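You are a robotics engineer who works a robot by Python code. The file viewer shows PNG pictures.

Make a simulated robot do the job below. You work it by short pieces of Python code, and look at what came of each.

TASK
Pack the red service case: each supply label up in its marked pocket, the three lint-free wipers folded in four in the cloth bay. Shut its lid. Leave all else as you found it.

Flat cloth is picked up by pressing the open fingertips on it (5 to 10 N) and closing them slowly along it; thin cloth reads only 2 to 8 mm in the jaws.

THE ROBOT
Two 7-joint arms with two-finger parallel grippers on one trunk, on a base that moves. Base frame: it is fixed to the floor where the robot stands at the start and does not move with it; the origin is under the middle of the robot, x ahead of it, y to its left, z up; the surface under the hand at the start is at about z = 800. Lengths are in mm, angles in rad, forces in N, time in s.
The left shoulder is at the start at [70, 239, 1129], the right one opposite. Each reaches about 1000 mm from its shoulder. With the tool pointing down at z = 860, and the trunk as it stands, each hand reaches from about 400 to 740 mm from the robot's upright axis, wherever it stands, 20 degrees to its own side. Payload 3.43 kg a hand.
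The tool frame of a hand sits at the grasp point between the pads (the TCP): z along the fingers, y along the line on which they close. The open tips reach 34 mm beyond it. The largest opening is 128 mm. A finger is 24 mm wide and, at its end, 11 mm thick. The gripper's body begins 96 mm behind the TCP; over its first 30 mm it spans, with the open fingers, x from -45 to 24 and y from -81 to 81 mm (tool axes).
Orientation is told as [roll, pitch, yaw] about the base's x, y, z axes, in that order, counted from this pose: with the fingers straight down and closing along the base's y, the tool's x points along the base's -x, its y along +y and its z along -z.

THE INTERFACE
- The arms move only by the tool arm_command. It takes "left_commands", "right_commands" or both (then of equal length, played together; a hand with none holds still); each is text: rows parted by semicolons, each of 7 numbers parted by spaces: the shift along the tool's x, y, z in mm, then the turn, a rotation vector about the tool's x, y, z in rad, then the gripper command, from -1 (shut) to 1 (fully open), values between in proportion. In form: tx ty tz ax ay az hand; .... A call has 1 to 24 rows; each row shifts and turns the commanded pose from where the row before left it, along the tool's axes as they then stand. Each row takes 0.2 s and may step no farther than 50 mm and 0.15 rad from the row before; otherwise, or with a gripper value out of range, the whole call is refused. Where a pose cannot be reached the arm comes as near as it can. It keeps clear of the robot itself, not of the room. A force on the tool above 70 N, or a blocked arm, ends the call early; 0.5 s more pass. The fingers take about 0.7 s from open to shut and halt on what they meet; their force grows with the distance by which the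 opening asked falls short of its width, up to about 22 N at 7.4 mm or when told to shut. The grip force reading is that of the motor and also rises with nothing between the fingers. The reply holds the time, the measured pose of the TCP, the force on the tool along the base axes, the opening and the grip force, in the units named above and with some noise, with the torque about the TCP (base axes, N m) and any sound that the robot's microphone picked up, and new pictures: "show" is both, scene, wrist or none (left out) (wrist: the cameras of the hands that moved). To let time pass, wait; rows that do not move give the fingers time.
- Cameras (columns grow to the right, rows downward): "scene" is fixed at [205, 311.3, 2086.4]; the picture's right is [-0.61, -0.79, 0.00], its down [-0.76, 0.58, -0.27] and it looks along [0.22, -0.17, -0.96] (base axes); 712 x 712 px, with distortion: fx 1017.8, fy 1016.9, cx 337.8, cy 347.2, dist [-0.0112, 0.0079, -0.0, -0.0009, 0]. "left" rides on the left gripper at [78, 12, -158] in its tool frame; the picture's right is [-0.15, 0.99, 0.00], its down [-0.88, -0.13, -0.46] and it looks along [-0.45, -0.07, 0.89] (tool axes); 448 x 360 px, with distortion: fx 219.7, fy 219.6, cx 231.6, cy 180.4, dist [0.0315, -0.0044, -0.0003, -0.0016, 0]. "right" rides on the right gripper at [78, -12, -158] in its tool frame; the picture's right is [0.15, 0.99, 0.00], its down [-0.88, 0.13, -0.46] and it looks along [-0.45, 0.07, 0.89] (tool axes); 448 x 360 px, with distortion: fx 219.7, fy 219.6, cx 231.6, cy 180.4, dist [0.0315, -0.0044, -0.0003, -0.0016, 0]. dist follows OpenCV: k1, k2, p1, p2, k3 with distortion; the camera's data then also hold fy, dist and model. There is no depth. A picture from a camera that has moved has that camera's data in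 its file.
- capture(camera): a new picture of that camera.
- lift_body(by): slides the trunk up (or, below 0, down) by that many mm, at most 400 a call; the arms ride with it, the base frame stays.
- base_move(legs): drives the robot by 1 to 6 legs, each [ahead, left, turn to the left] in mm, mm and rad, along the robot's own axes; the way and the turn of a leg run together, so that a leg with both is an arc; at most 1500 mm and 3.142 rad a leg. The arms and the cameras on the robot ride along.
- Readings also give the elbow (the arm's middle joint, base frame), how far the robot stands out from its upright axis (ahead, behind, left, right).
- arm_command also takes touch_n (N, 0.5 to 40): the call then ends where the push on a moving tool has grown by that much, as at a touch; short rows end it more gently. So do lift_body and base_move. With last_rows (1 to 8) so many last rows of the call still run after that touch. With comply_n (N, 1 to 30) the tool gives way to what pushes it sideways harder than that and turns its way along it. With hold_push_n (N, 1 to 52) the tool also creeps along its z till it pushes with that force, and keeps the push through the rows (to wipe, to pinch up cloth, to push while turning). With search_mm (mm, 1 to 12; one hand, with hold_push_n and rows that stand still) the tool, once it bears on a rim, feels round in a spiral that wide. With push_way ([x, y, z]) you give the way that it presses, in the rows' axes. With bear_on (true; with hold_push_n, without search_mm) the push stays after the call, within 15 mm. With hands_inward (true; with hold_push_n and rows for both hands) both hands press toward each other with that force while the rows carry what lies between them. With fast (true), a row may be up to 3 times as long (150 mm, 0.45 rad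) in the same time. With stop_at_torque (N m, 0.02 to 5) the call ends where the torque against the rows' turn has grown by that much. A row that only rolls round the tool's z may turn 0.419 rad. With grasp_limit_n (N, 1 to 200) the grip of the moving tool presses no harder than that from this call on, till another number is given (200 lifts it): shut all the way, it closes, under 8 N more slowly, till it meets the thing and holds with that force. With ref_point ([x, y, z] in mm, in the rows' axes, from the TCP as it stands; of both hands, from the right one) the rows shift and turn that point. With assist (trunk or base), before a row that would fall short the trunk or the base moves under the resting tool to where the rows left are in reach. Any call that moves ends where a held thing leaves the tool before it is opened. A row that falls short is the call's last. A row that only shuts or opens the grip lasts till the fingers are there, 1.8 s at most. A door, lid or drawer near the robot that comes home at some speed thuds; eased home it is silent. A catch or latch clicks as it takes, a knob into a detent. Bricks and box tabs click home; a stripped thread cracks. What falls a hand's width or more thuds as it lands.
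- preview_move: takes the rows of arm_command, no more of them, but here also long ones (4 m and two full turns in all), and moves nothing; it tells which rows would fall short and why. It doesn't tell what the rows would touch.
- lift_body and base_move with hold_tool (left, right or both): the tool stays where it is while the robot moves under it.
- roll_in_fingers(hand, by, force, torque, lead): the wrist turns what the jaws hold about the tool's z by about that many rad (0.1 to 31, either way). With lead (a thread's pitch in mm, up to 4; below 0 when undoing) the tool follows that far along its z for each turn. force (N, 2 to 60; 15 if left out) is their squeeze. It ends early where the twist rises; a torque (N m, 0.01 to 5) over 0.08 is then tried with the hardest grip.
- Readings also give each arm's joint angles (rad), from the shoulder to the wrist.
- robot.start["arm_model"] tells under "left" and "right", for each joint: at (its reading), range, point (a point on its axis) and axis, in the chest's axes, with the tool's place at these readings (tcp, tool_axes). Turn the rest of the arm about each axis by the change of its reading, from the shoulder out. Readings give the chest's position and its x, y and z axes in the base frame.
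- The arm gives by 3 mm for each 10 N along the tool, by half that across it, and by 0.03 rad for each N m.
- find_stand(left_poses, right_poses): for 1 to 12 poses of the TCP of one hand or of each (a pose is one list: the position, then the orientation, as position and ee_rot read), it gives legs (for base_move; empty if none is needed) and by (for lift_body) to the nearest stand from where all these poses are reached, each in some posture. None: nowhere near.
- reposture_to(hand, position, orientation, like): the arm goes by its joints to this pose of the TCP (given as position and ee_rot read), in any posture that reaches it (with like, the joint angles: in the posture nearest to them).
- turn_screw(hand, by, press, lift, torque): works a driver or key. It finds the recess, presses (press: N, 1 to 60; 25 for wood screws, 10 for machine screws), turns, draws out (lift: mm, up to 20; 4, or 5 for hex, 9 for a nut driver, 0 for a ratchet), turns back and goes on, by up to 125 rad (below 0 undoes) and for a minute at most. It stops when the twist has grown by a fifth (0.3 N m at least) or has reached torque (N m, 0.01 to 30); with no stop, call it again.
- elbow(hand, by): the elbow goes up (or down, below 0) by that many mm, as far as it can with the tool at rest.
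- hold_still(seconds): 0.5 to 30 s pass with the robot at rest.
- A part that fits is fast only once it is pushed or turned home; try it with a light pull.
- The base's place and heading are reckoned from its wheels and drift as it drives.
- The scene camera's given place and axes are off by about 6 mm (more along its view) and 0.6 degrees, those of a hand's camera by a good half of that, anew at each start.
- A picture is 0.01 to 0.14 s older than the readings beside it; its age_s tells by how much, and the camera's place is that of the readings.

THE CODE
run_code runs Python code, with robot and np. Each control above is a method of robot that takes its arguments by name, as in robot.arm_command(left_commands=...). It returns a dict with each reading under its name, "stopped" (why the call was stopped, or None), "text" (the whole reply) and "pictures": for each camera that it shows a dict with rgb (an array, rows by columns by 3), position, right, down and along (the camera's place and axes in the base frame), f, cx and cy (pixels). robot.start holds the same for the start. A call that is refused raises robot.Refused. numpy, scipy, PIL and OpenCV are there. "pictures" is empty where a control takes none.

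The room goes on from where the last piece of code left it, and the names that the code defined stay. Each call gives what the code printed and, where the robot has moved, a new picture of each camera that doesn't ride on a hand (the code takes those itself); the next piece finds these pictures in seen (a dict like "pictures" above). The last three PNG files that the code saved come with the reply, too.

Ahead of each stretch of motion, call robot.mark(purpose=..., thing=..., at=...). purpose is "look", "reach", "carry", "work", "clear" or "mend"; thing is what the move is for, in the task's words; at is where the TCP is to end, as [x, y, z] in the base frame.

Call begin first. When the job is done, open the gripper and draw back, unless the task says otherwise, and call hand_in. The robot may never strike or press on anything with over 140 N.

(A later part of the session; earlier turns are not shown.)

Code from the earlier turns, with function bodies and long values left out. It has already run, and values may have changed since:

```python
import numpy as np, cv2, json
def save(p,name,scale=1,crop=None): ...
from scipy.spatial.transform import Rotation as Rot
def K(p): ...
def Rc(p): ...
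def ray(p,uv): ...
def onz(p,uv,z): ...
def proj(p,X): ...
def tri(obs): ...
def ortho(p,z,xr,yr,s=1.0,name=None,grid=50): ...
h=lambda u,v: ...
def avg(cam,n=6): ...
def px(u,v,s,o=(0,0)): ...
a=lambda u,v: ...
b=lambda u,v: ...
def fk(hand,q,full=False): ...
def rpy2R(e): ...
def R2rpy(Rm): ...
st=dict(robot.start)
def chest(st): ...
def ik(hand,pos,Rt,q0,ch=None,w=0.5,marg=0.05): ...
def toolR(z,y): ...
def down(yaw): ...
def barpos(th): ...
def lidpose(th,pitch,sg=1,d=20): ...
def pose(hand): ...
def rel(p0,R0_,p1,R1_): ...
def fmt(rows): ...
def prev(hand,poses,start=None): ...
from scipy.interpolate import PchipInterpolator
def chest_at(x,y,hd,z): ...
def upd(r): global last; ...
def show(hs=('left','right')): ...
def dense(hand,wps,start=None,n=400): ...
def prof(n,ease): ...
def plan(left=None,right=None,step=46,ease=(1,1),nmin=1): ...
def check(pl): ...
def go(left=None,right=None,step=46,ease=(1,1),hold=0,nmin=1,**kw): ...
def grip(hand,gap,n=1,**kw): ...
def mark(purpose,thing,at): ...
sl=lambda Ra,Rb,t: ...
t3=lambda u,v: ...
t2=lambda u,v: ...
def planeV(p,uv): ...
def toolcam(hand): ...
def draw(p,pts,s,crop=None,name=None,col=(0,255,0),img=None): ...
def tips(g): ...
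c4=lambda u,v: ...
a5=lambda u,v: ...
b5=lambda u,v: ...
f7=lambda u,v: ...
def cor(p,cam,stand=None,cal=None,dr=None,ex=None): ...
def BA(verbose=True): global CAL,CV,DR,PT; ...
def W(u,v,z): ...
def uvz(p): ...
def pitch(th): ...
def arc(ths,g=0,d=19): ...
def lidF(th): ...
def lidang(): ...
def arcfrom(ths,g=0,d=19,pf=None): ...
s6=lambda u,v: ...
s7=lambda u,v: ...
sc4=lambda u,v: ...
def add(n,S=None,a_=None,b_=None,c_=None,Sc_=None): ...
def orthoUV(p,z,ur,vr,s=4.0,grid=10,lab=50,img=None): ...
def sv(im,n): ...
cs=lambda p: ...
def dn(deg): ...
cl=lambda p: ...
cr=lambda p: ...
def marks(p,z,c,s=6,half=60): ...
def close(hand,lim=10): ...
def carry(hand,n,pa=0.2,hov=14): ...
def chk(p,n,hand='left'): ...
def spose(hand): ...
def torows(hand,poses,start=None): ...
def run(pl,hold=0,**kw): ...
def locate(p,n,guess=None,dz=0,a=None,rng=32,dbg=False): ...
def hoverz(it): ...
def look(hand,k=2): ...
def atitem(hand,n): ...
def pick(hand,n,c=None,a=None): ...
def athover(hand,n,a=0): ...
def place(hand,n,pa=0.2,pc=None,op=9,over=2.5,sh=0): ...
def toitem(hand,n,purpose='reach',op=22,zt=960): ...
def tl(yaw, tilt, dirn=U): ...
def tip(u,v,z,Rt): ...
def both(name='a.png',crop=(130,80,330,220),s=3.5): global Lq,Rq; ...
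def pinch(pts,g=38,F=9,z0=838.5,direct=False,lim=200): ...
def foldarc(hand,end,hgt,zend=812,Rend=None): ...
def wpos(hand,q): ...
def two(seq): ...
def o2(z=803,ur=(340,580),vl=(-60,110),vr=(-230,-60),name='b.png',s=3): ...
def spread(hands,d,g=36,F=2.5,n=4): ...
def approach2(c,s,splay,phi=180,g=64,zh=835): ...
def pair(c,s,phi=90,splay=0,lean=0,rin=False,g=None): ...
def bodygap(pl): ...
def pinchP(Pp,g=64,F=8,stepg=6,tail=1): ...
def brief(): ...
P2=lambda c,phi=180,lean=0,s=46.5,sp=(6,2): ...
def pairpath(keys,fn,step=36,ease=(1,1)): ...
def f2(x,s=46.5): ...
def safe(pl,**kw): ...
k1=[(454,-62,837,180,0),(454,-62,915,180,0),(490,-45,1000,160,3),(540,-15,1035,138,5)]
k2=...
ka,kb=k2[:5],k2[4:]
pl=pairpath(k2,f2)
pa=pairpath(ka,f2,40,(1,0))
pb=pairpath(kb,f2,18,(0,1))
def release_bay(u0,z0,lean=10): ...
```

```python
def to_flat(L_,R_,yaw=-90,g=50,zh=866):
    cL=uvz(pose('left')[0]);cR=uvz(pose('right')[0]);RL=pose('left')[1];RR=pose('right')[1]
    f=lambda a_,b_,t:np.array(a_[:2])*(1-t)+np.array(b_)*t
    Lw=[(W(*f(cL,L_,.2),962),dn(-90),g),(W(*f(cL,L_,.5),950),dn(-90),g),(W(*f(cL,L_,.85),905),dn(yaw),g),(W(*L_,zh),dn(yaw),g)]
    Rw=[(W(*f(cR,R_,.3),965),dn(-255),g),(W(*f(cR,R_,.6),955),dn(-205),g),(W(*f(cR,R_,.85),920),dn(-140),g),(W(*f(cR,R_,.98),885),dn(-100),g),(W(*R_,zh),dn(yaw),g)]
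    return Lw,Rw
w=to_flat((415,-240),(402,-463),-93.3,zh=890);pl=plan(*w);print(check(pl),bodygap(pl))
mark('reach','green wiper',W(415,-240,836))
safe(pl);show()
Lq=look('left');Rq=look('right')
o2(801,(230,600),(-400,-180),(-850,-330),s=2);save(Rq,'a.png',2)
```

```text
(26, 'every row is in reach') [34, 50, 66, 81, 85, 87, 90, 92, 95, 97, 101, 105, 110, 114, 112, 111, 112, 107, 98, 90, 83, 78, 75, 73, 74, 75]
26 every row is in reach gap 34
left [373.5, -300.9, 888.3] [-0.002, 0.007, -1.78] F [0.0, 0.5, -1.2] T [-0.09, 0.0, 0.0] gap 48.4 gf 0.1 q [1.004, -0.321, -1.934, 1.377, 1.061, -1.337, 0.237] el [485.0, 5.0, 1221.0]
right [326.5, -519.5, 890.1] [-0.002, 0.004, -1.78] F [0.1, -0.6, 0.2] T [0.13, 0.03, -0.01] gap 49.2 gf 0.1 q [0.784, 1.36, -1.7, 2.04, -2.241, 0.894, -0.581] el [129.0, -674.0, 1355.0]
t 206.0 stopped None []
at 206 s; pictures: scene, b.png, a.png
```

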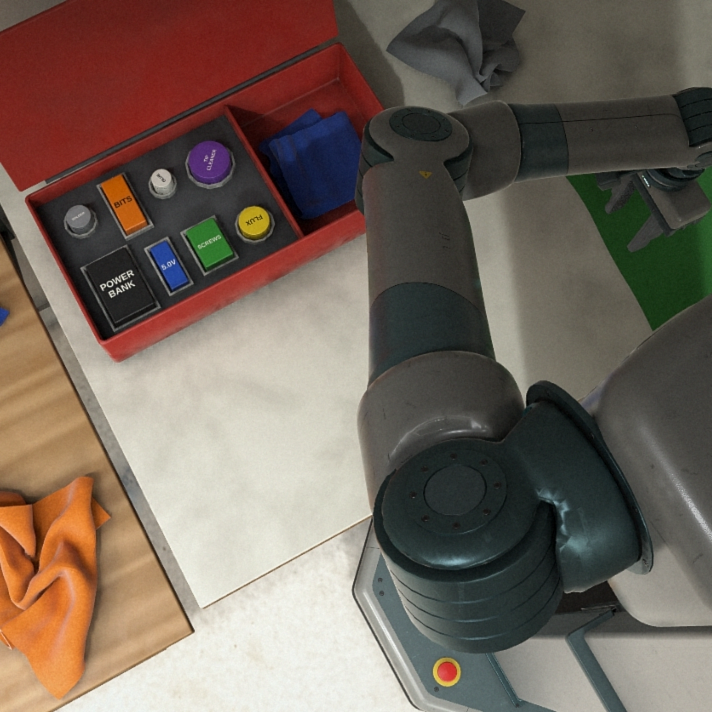

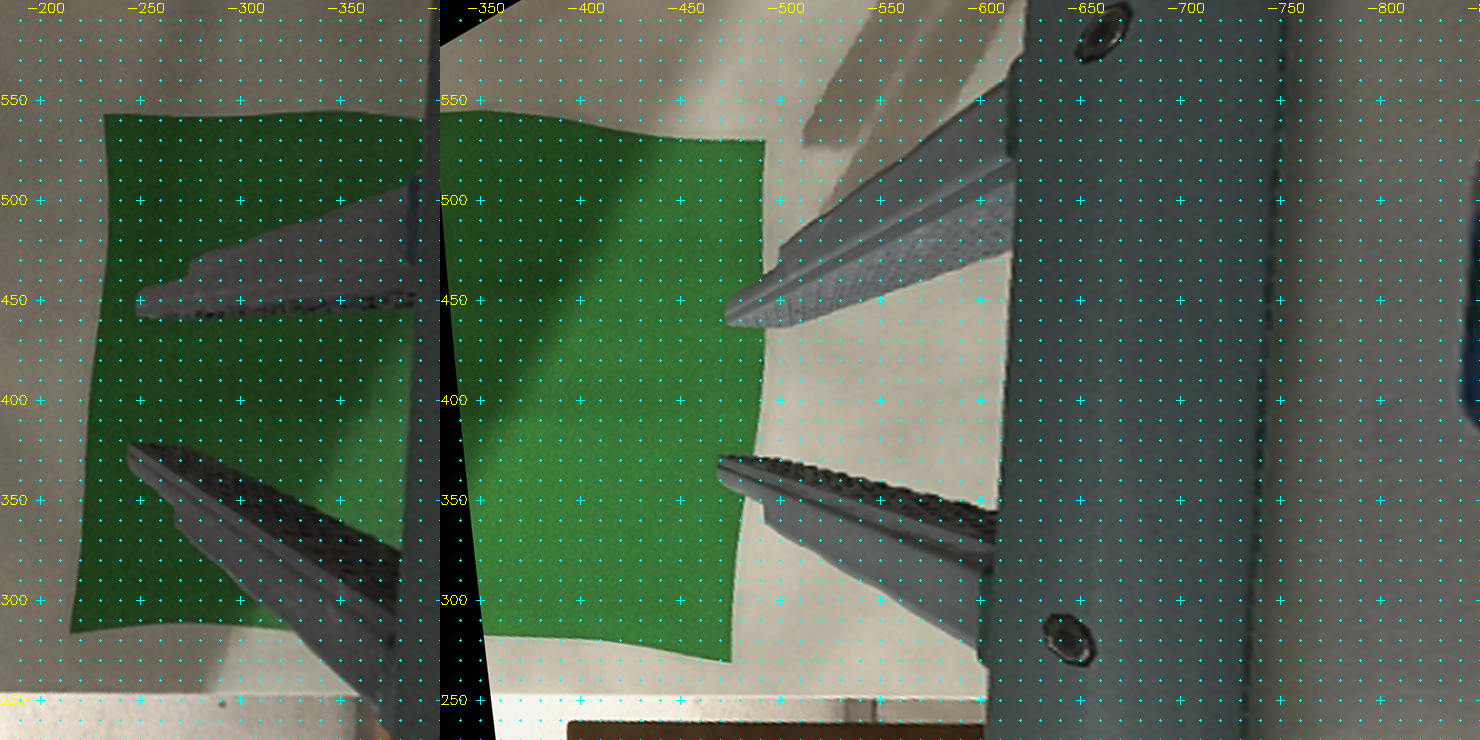

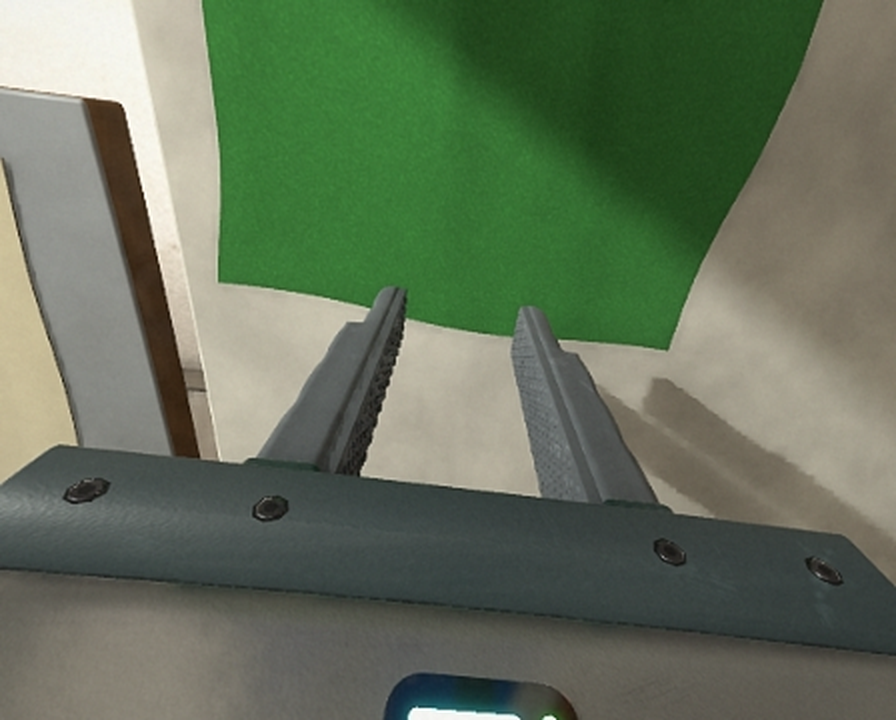

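```python
Rside=Rq
P1=lambda c,phi=90,lean=0,s=114.8,g=0:pair(c,s,phi,0,lean,rin=True,g=g)
ph=np.degrees(np.arctan2(229,13.8));print(ph)
go(*two([P1((409.4,-358.5,822),ph,g=50)]),step=30,ease=(1,0))
pinchP(P1((409.4,-358.5,804.5),ph,g=50),g=50,F=8)
both(crop=(130,90,330,230))
sv(orthoUV(Rside,800,(0,300),(-750,-330),2,grid=25),'b.png')
```

```text
86.55141172688288
t 216.1 [('left', [416.1, -245.3, 801.9], 'gap', 4.8, 'gf', 2.4, [-0.2, 0.8, 7.9]), ('right', [404.0, -472.1, 801.4], 'gap', 2.8, 'gf', 22.1, [-0.7, 0.0, 8.6])] None
at 216 s; pictures: scene, a.png, b.png
```

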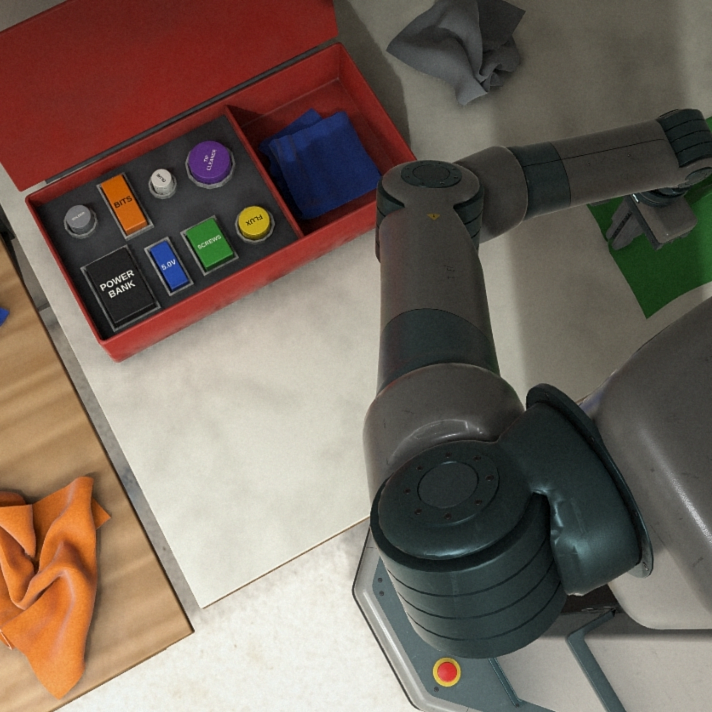

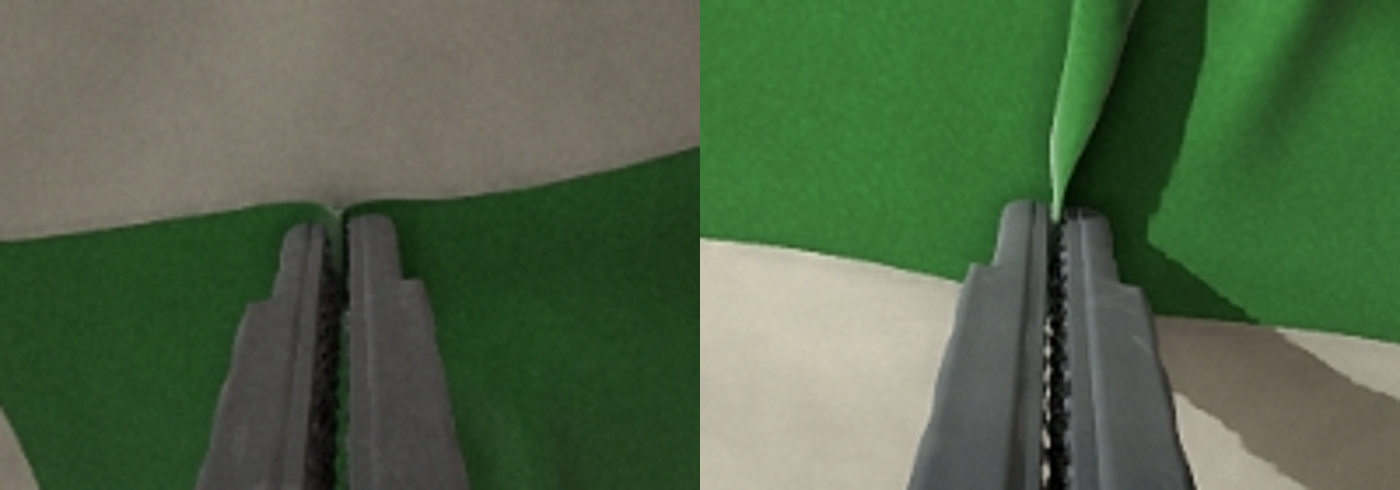

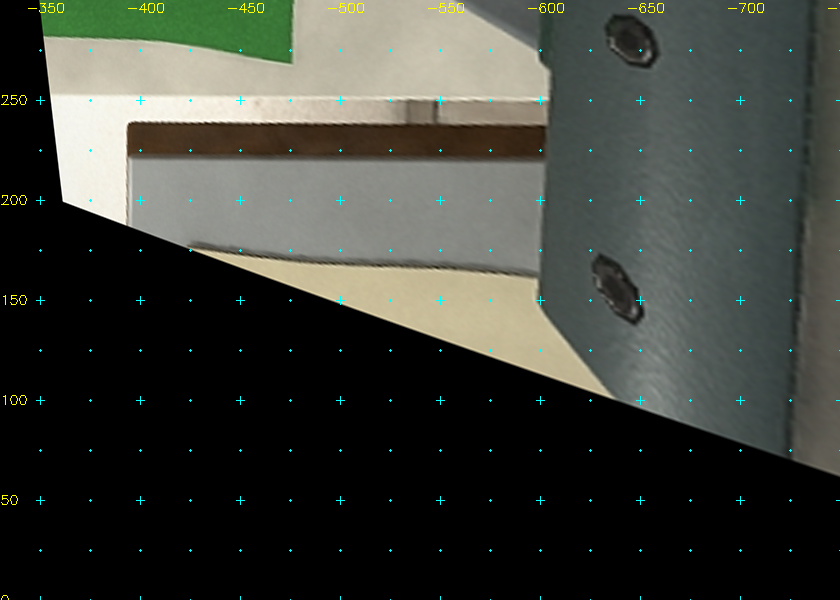

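```python
Rs2=Rq
f1=lambda x:P1(x[:3],x[3],x[4],s=114.3)
mark('work','green wiper',W(416,-245,965))
pre=[f1((410,-358.5,z,ph,0)) for z in(804,805.5)]
pl=pairpath([(410,-358.5,806,ph,0),(410,-358.5,870,ph,0),(416,-352,935,ph,0)],f1,32)
safe({hd:[q[hd] for q in pre]+pl[hd] for hd in pl});brief()
both(crop=(110,60,350,230),s=3);Rs3=Rq;save(Rs3,'b.png',2);save(Rs2,'c.png',2)
```

```text
8 every row is in reach gap 80
t 218.3 [('left', [422.7, -237.3, 932.1], 'gap', 2.4, 'gf', 21.8, [0.3, -0.7, -1.3]), ('right', [408.5, -466.7, 932.7], 'gap', 2.6, 'gf', 21.8, [0.1, 1.1, -0.2])] None
at 219 s; pictures: scene, a.png, b.png, c.png
```

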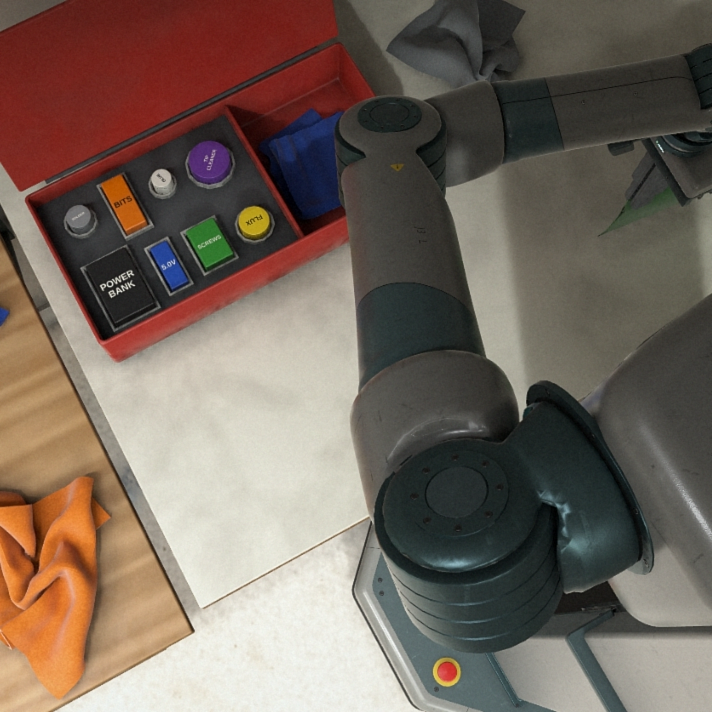

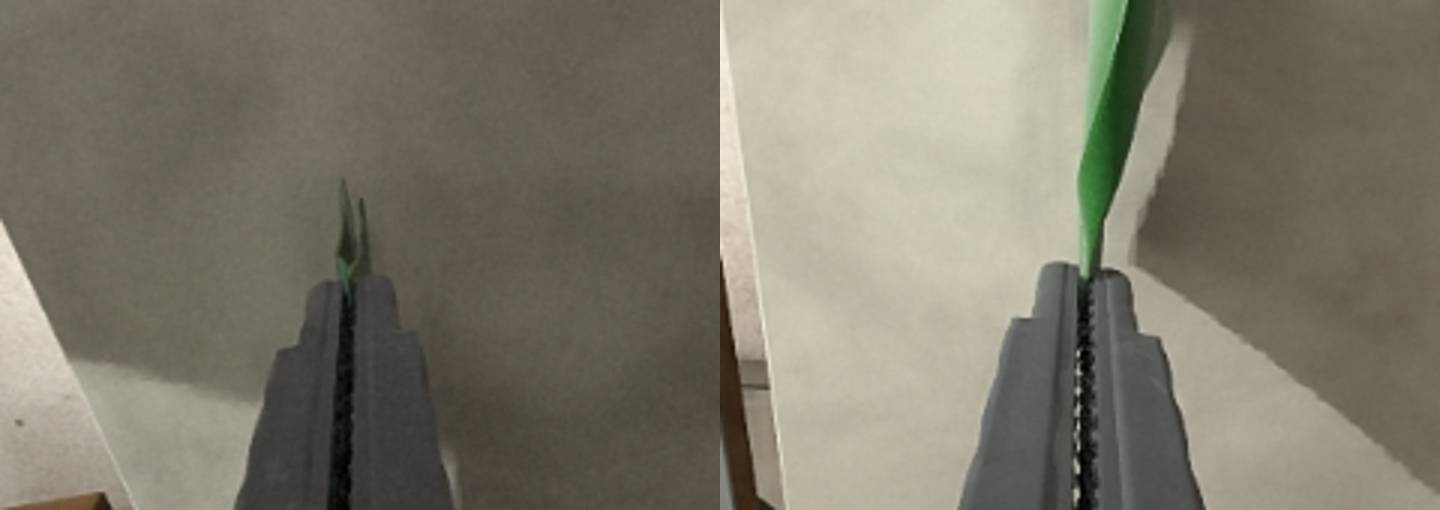

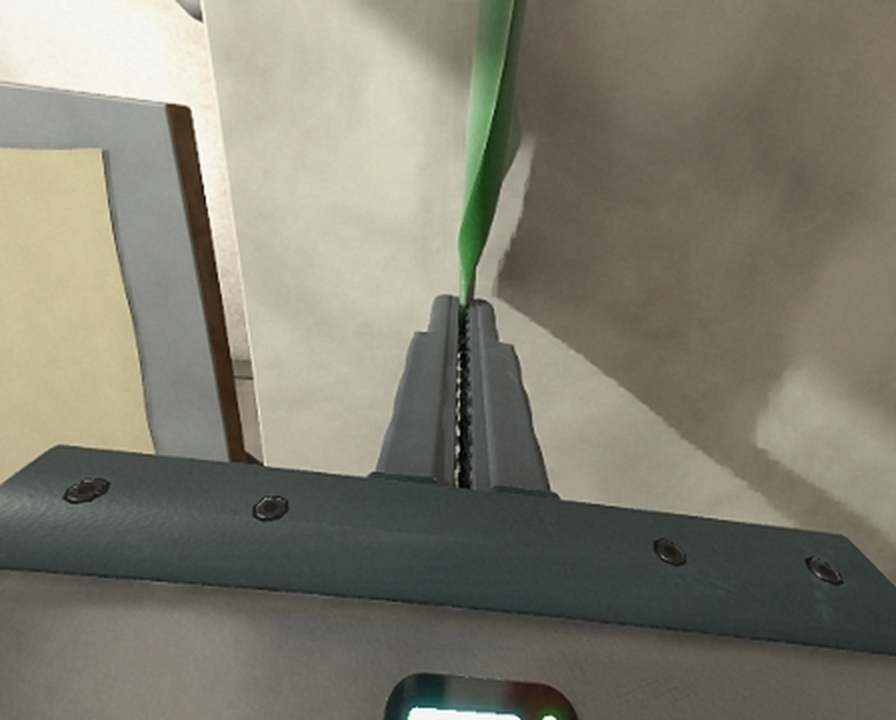

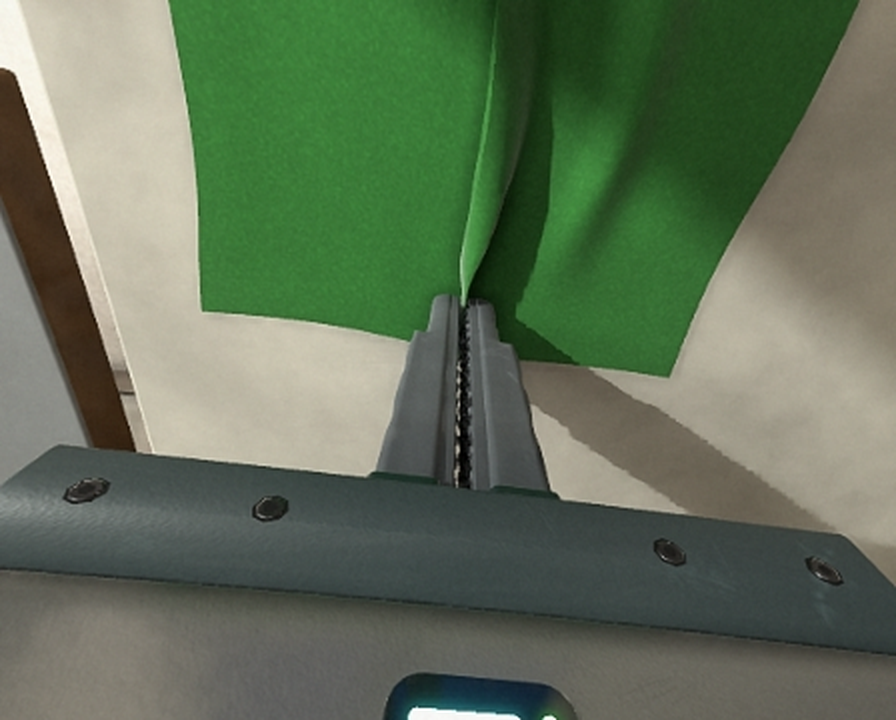

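```python
def lay_table(start,vc=-95,s=114.3,L=105,u_end=430):
    f=lambda x:P1(x[:3],x[3],x[4],s=s);u0=u_end+L+10
    pa=pairpath(start+[(u0+5,vc,802+L+18,90,10)],f,40,(1,0));pb=pairpath([(u0+5,vc,802+L+18,90,10),(u0-6,vc,802+L-3,90,10),(u0-45,vc,802+L-35,90,10),(u_end+10,vc,817,90,10),(u_end,vc,809,90,10)],f,20,(0,1))
    return {hd:pa[hd]+pb[hd] for hd in pa}
mark('work','green wiper',W(430,19,843))
safe(lay_table([(416,-352,933,ph,0),(490,-230,938,88,5)]));brief()
Lq=look('left');Rq=look('right');o2(803,(360,590),(-100,70),(-260,-90))
```

```text
18 every row is in reach gap 80
t 223.5 [('left', [431.7, 19.8, 809.6], 'gap', 2.4, 'gf', 22.4, [0.5, 0.0, -0.3]), ('right', [429.8, -209.6, 807.5], 'gap', 2.6, 'gf', 22.0, [0.8, 0.9, 0.3])] None
at 224 s; pictures: scene, b.png
```

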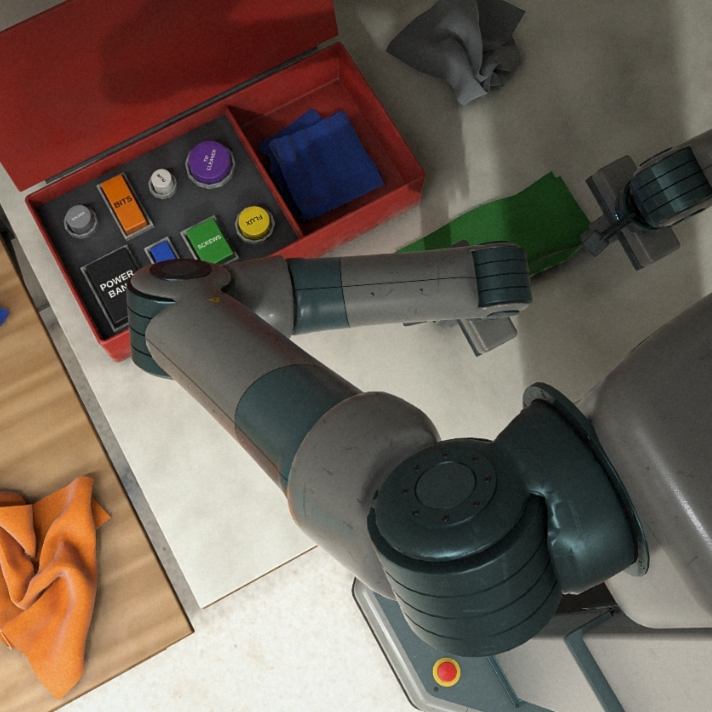

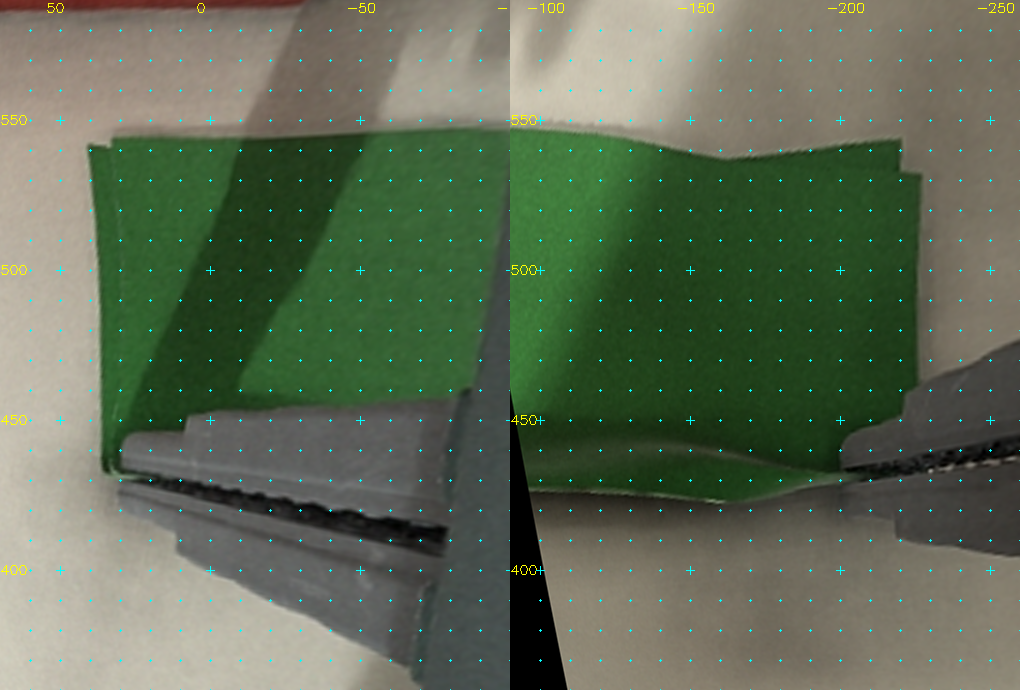

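```python
def release_table(u0,vc,s=114.3):
    ks=[(u0-3,809,10,14),(u0-13,810,7,32),(u0-25,810,4,34),(u0-36,811,1,36),(u0-40,818,0,40)]
    Q=[P1((u,vc,z),90,l,s=s,g=g) for u,z,l,g in ks]
    return safe({hd:[q[hd] for q in Q] for hd in Q[0]})
mark('clear','green wiper',W(392,19,852))
release_table(430,-95)
w=approach2((476,-94),51,(4,2));print(bodygap(plan(*w)))
mark('reach','green wiper',W(425,-94,837))
go(*w);brief()
Lq=look('left');Rq=look('right')
sv(np.vstack([orthoUV(p_,803,(390,570),(-250,70),3,grid=10) for p_ in(Lq,Rq)]),'b.png')
```

```text
5 every row is in reach gap 80
[81, 72, 67, 68, 71, 61, 56, 41, 28, 23, 23, 24, 25, 26]
t 228.9 [('left', [425.0, -94.2, 834.8], 'gap', 63.4, 'gf', 0.0, [1.0, 0.6, -1.0]), ('right', [527.4, -93.7, 835.6], 'gap', 63.6, 'gf', 0.1, [0.1, -0.2, 0.3])] None
at 229 s; pictures: scene, b.png
```

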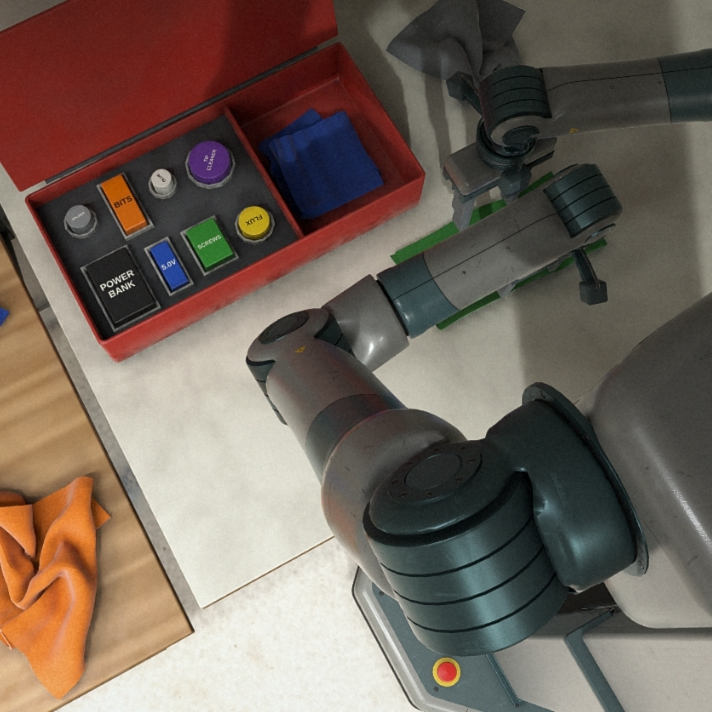

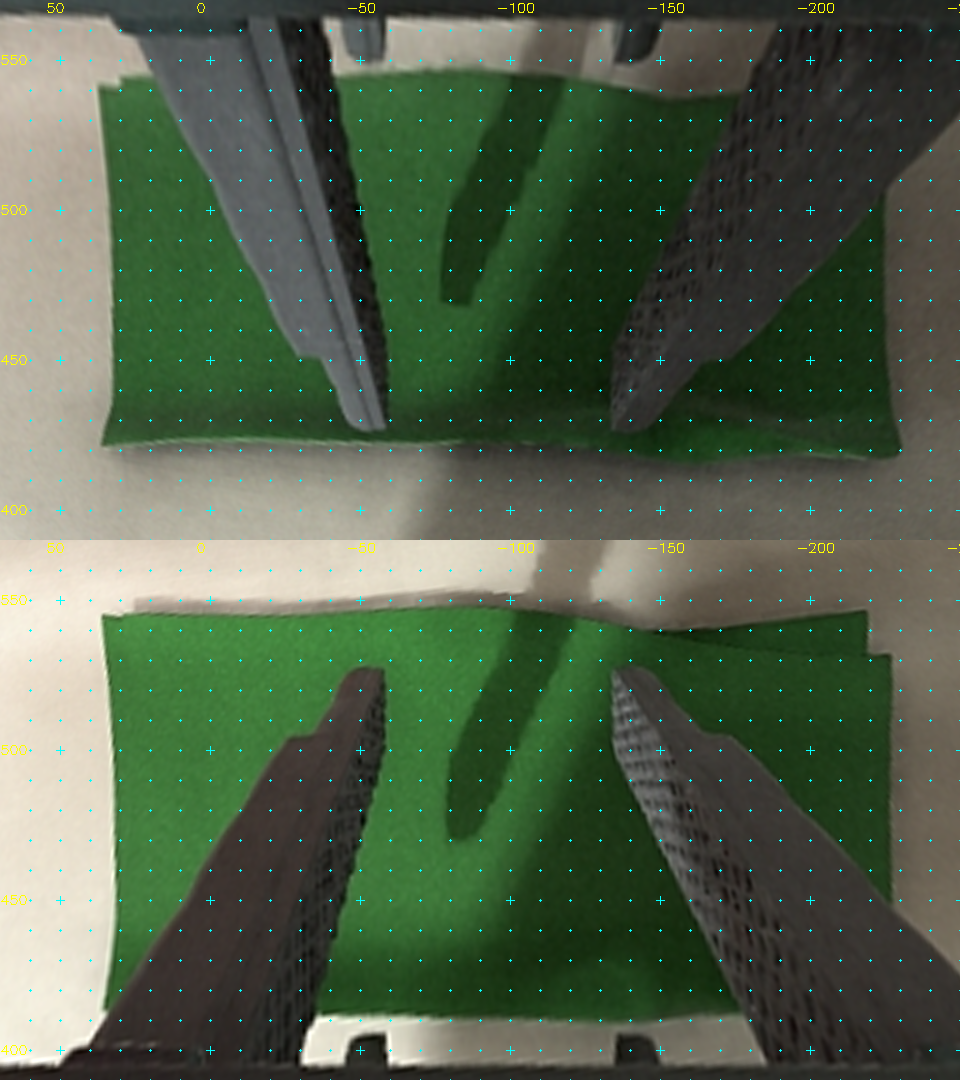

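```python
pinchP(pair((478.5,-96,806.5),50,180,(4,2),g=64))
f2g=lambda x:pair(x[:3],50,x[3],(4,2),x[4],g=0)
mark('work','green wiper',W(428,-96,950))
def liftstart(fn,c):
    Q=[fn((c[0],c[1],z,180,0)) for z in(805,806,806,810,820,832,840)]
    run({hd:[q[hd] for q in Q] for hd in Q[0]});brief()
if min(st['left_finger_gap'],st['right_finger_gap'])>2: liftstart(f2g,(478.5,-96))
both(crop=(110,60,350,230),s=3)
```

```text
t 238.9 [('left', [429.3, -97.0, 802.4], 'gap', 6.2, 'gf', 2.8, [1.7, 0.4, 8.6]), ('right', [527.9, -96.0, 802.6], 'gap', 11.6, 'gf', 21.9, [-0.1, -0.2, 6.8])] None
t 241.3 [('left', [428.0, -95.4, 836.5], 'gap', 3.6, 'gf', 22.3, [2.9, 0.2, -0.9]), ('right', [527.7, -96.3, 837.1], 'gap', 11.2, 'gf', 21.6, [-2.0, 0.1, -0.2])] None
at 241 s; pictures: scene, a.png
```

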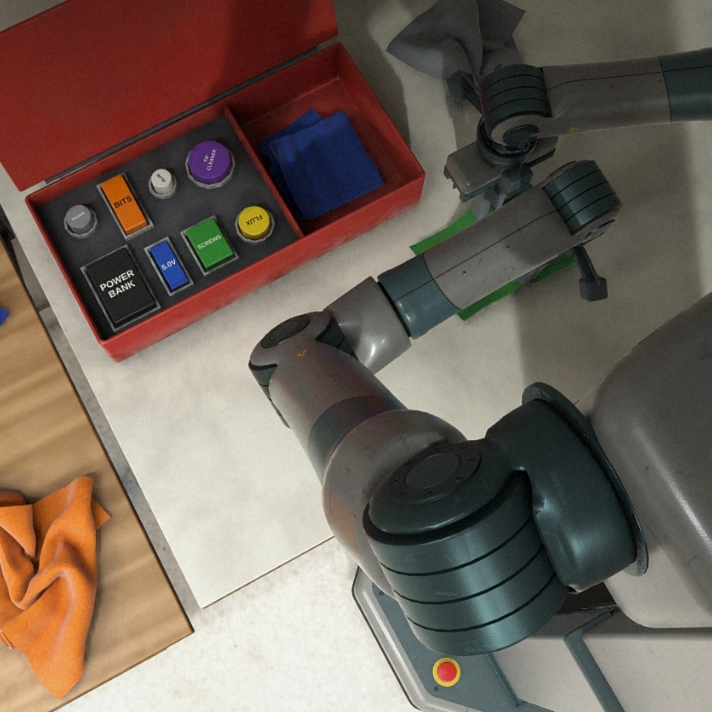

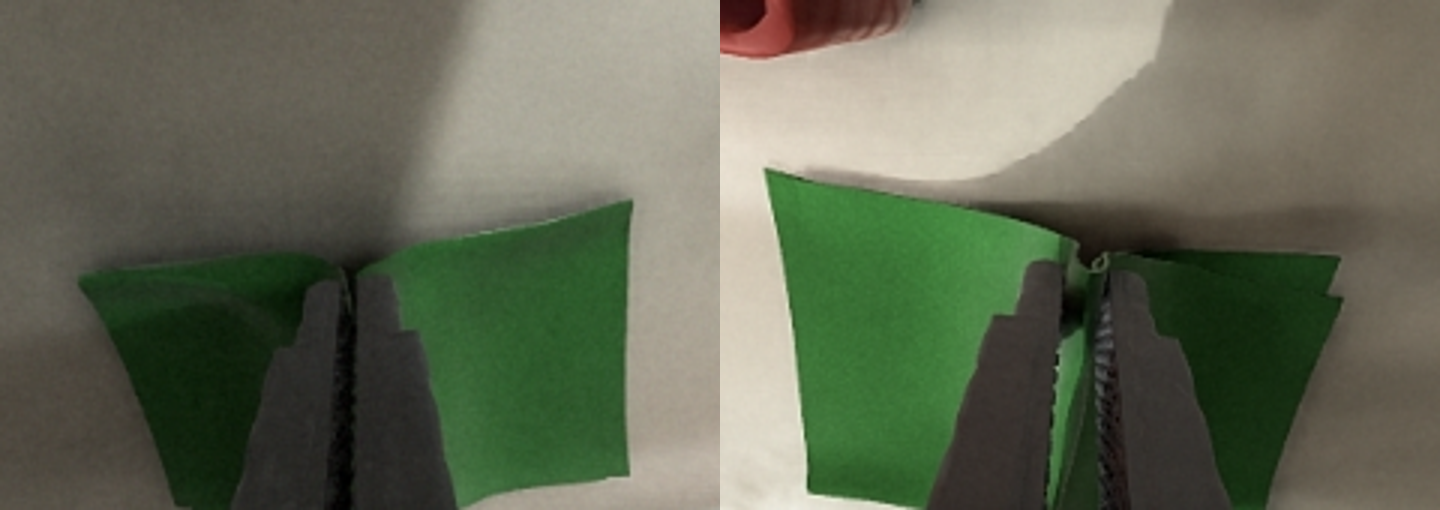

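```python
f2g=lambda x:pair(x[:3],48.7,x[3],(5,3),x[4],g=0)
def tobay(c,dz): return [(c[0],c[1],837,180,0),(c[0],c[1]+2,915,178,0),(c[0]+25,c[1]+25,1000,160,3),(545,-20,1035,138,5),(620,35,1038,108,9),(700,57,1025,92,14),(765,57,975+dz,90,20),(780,57,935+dz,90,20)]
mark('carry','green wiper',W(665,105,860))
safe(pairpath(tobay((478.5,-96),10),f2g,42));brief()
both(crop=(60,40,400,260),s=2.1)
```

```text
19 every row is in reach gap 26
t 245.7 [('left', [779.1, 109.7, 942.7], 'gap', 3.6, 'gf', 22.1, [-0.2, -1.4, -0.4]), ('right', [780.5, 9.6, 945.8], 'gap', 10.2, 'gf', 19.7, [0.5, 3.7, -0.1])] None
at 246 s; pictures: scene, a.png
```

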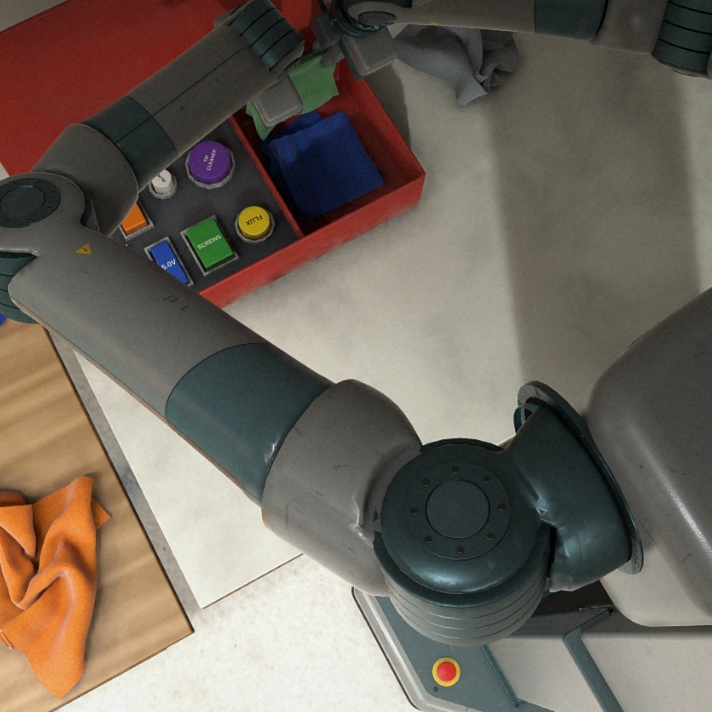

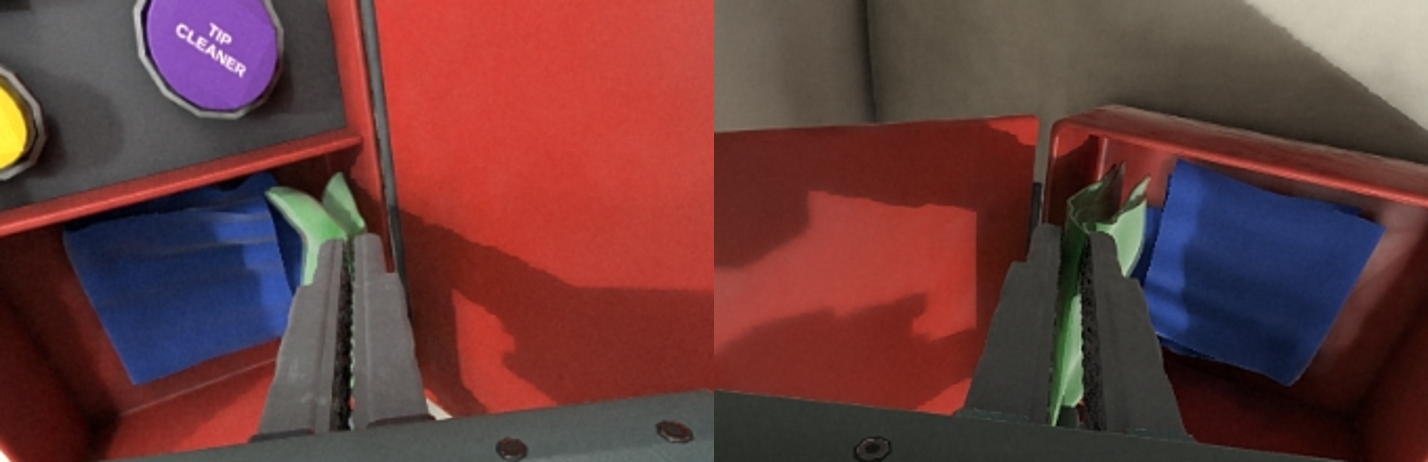

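```python
def laybay(fn,dz,u_end=661):
    return pairpath([(780,57,935+dz,90,20),(764,57,923+dz,90,20),(750,57,908+dz,90,20),(718,57,884+dz,90,18),(686,57,850+dz,90,14),(u_end,57,819+dz,90,10)],fn,18)
safe(laybay(lambda x:pair(x[:3],47.8,x[3],(5,3),x[4],g=0),10));brief()
both(crop=(60,40,400,260),s=2.1)
```

```text
11 every row is in reach gap 24
t 250.2 [('left', [659.9, 103.4, 829.0], 'gap', 3.6, 'gf', 22.7, [0.4, 0.4, -0.9]), ('right', [662.1, 9.3, 829.3], 'gap', 4.4, 'gf', 7.8, [0.1, 0.9, 0.8])] None
at 250 s; pictures: scene, a.png
```

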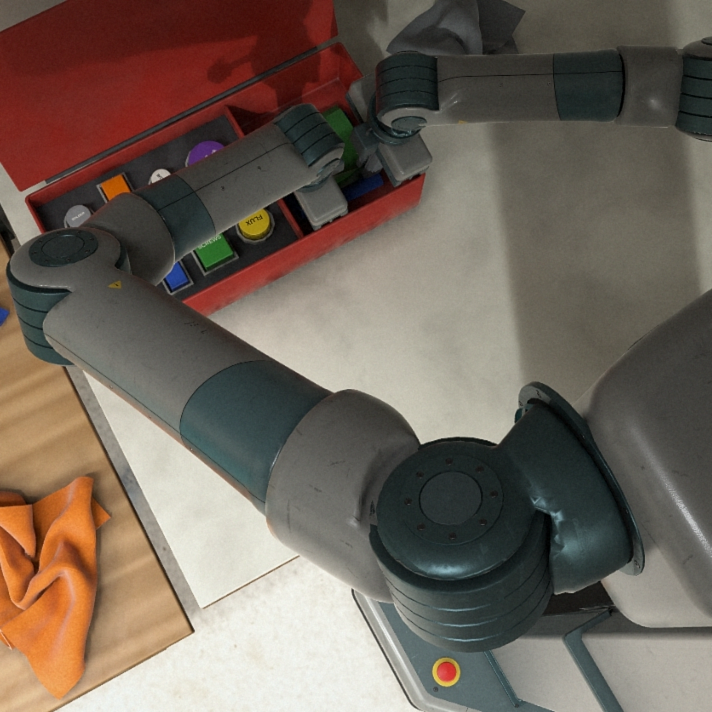

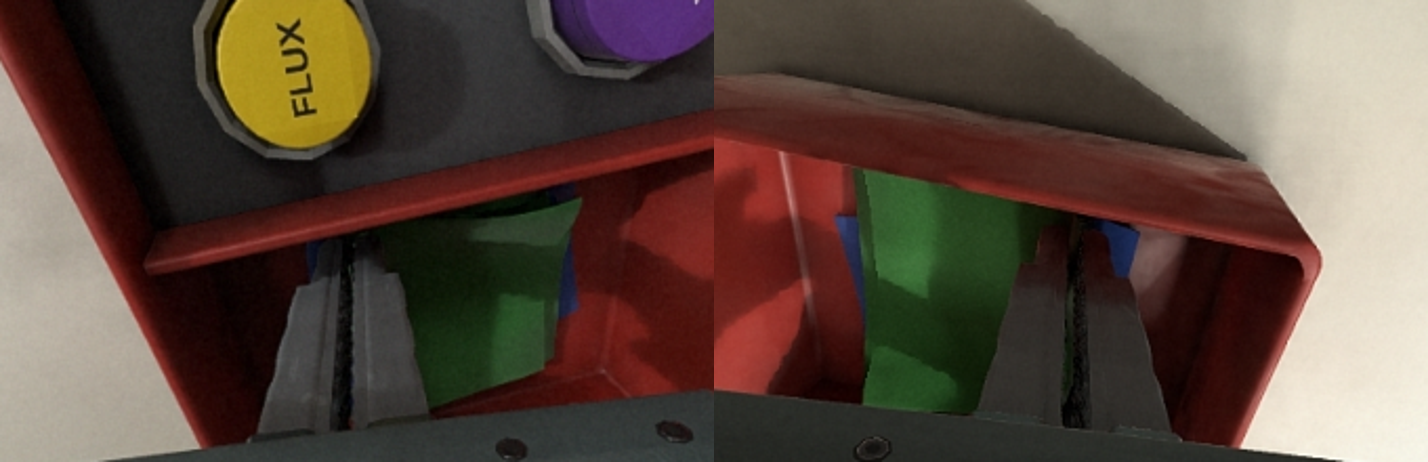

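```python
def release_bay(u0,z0,lean=10,s=47.8,sp=(5,3),what='green wiper'):
    mark('clear',what,W(u0-26,104,955))
    ks=[(u0-3,z0-1,lean,14),(u0-12,z0,lean*.6,32),(u0-23,z0+1,lean*.3,32),(u0-32,z0+3,0,32),(u0-33,z0+22,0,32),(u0-30,z0+60,0,32),(u0-26,max(z0+92,921),0,32)]
    Q=[pair((u,57,z),s,90,sp,l,g=g) for u,z,l,g in ks]
    return safe({hd:[q[hd] for q in Q] for hd in Q[0]})
release_bay(661,829);brief()
both(crop=(60,40,400,260),s=2.1)
o2(828,(570,830),(-40,170),(-60,150))
print(uvz(tri([(Rside,t2(122,102)),(Rs3,t2(188,106)),(Rs2,t2(14,70))])[0]),tri([(Rside,t2(122,102)),(Rs3,t2(188,106)),(Rs2,t2(14,70))])[1])
print(uvz(tri([(Rside,t2(82,98)),(Rs3,t2(166,104))])[0]),uvz(tri([(Rside,t2(2,158)),(Rs3,t2(102,149))])[0]))
```

```text
7 every row is in reach gap 24
t 252.3 [('left', [635.4, 105.0, 921.3], 'gap', 31.6, 'gf', 0.0, [0.4, 0.3, -1.3]), ('right', [635.9, 8.6, 921.4], 'gap', 31.6, 'gf', 0.1, [0.3, 0.0, -0.2])] None
[ 217.5 -393.8  767.2] [np.float64(0.3), np.float64(0.5), np.float64(0.3)]
[ 220.7 -394.2  798.3] [ 175.7 -424.1  798.3]
at 252 s; pictures: scene, a.png, b.png
```

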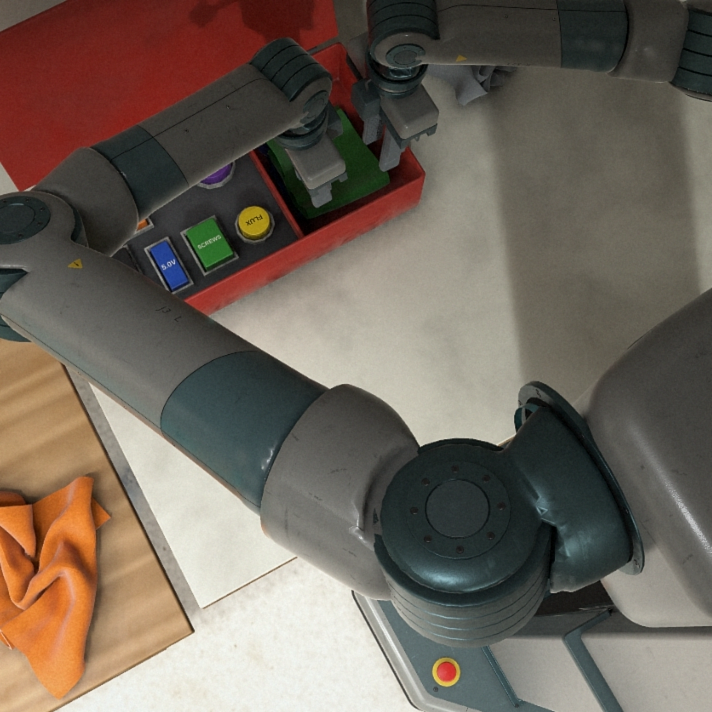

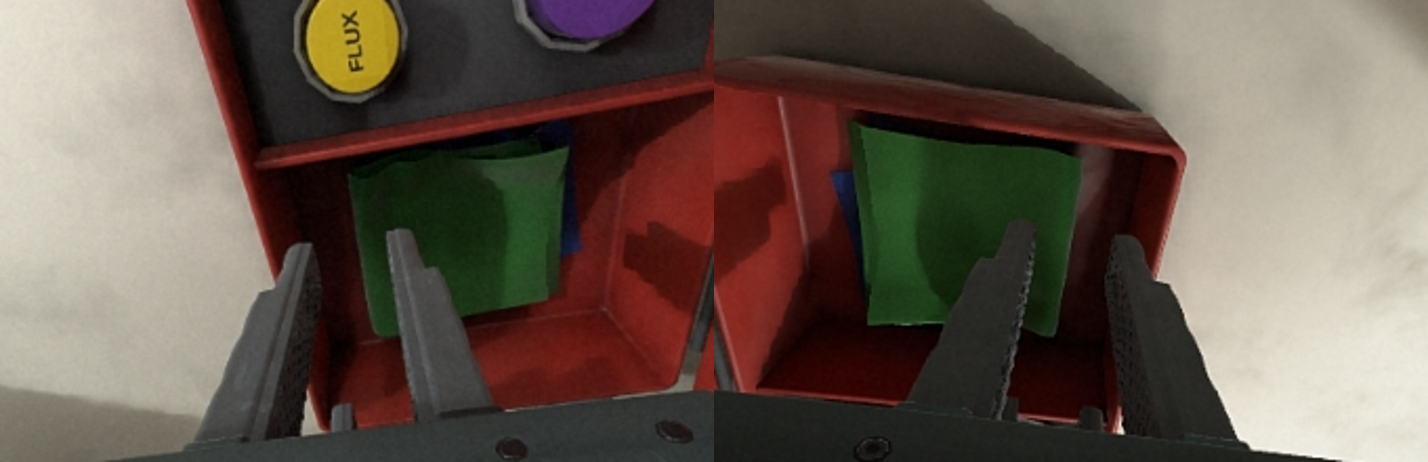

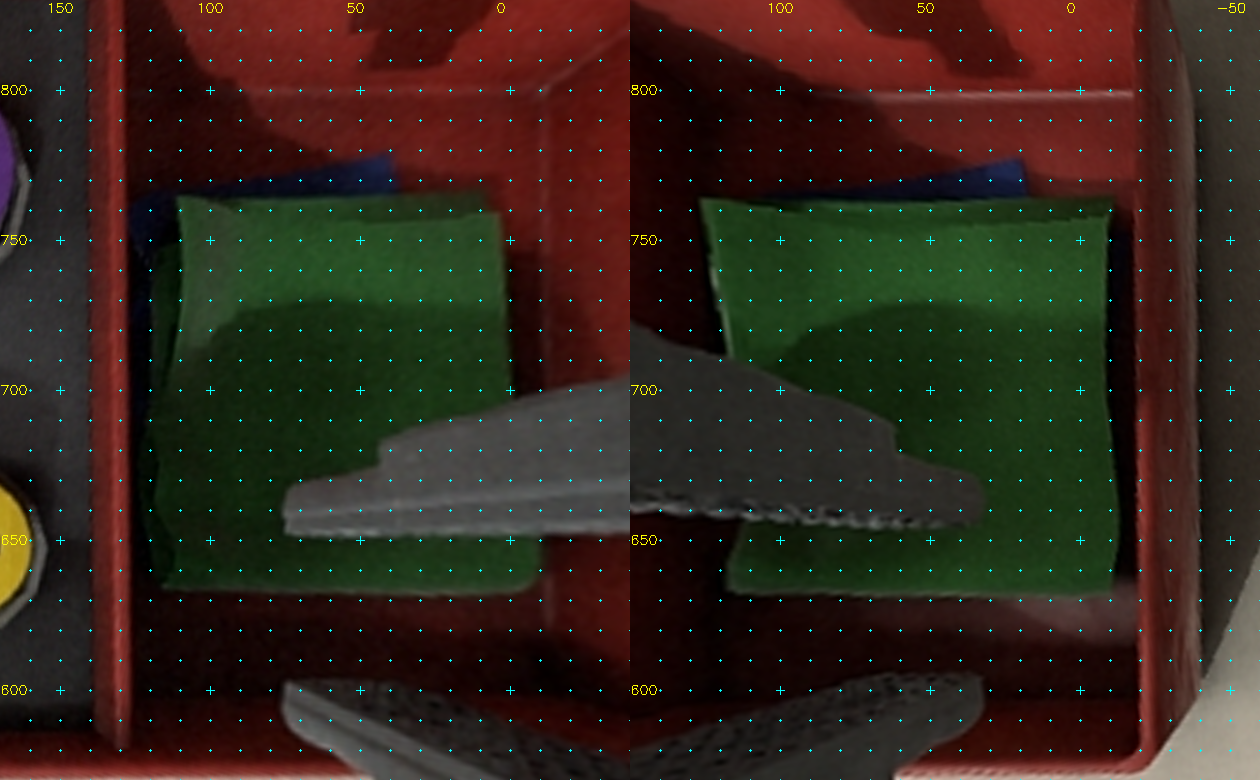

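```python
sv(orthoUV(Rs3,799,(-150,300),(-900,-330),1.6,grid=25),'c.png')
Sbefore=avg('scene',2);L_b,R_b=Lq,Rq
mark('reach','cream wiper',W(160,-554,836))
pl=plan([(W(630,104,985),dn(-90),45),(W(625,88,1000),dn(-90),50)],
        [(W(628,-40,985),dn(-262),45),(W(622,-115,1000),dn(-215),50),(W(620,-145,1000),dn(-150),50),(W(625,-142,1000),dn(-90),50)])
safe(pl);show()
```

```text
25 every row is in reach gap 38
left [631.0, -10.3, 999.8] [-0.004, 0.0, -1.723] F [0.6, 0.8, -0.7] T [-0.13, 0.11, 0.0] gap 49.6 gf 0.1 q [1.321, 0.445, -1.798, 1.782, 1.269, -1.299, -0.161] el [592.0, 312.0, 1338.0]
right [595.7, -236.6, 999.5] [-0.002, 0.002, -1.721] F [0.2, -0.5, -0.2] T [0.09, 0.05, 0.0] gap 48.4 gf 0.1 q [1.164, 0.599, -1.578, 1.834, -1.96, 1.433, -0.312] el [415.0, -519.0, 1296.0]
t 259.1 stopped None []
at 259 s; pictures: scene, c.png
```

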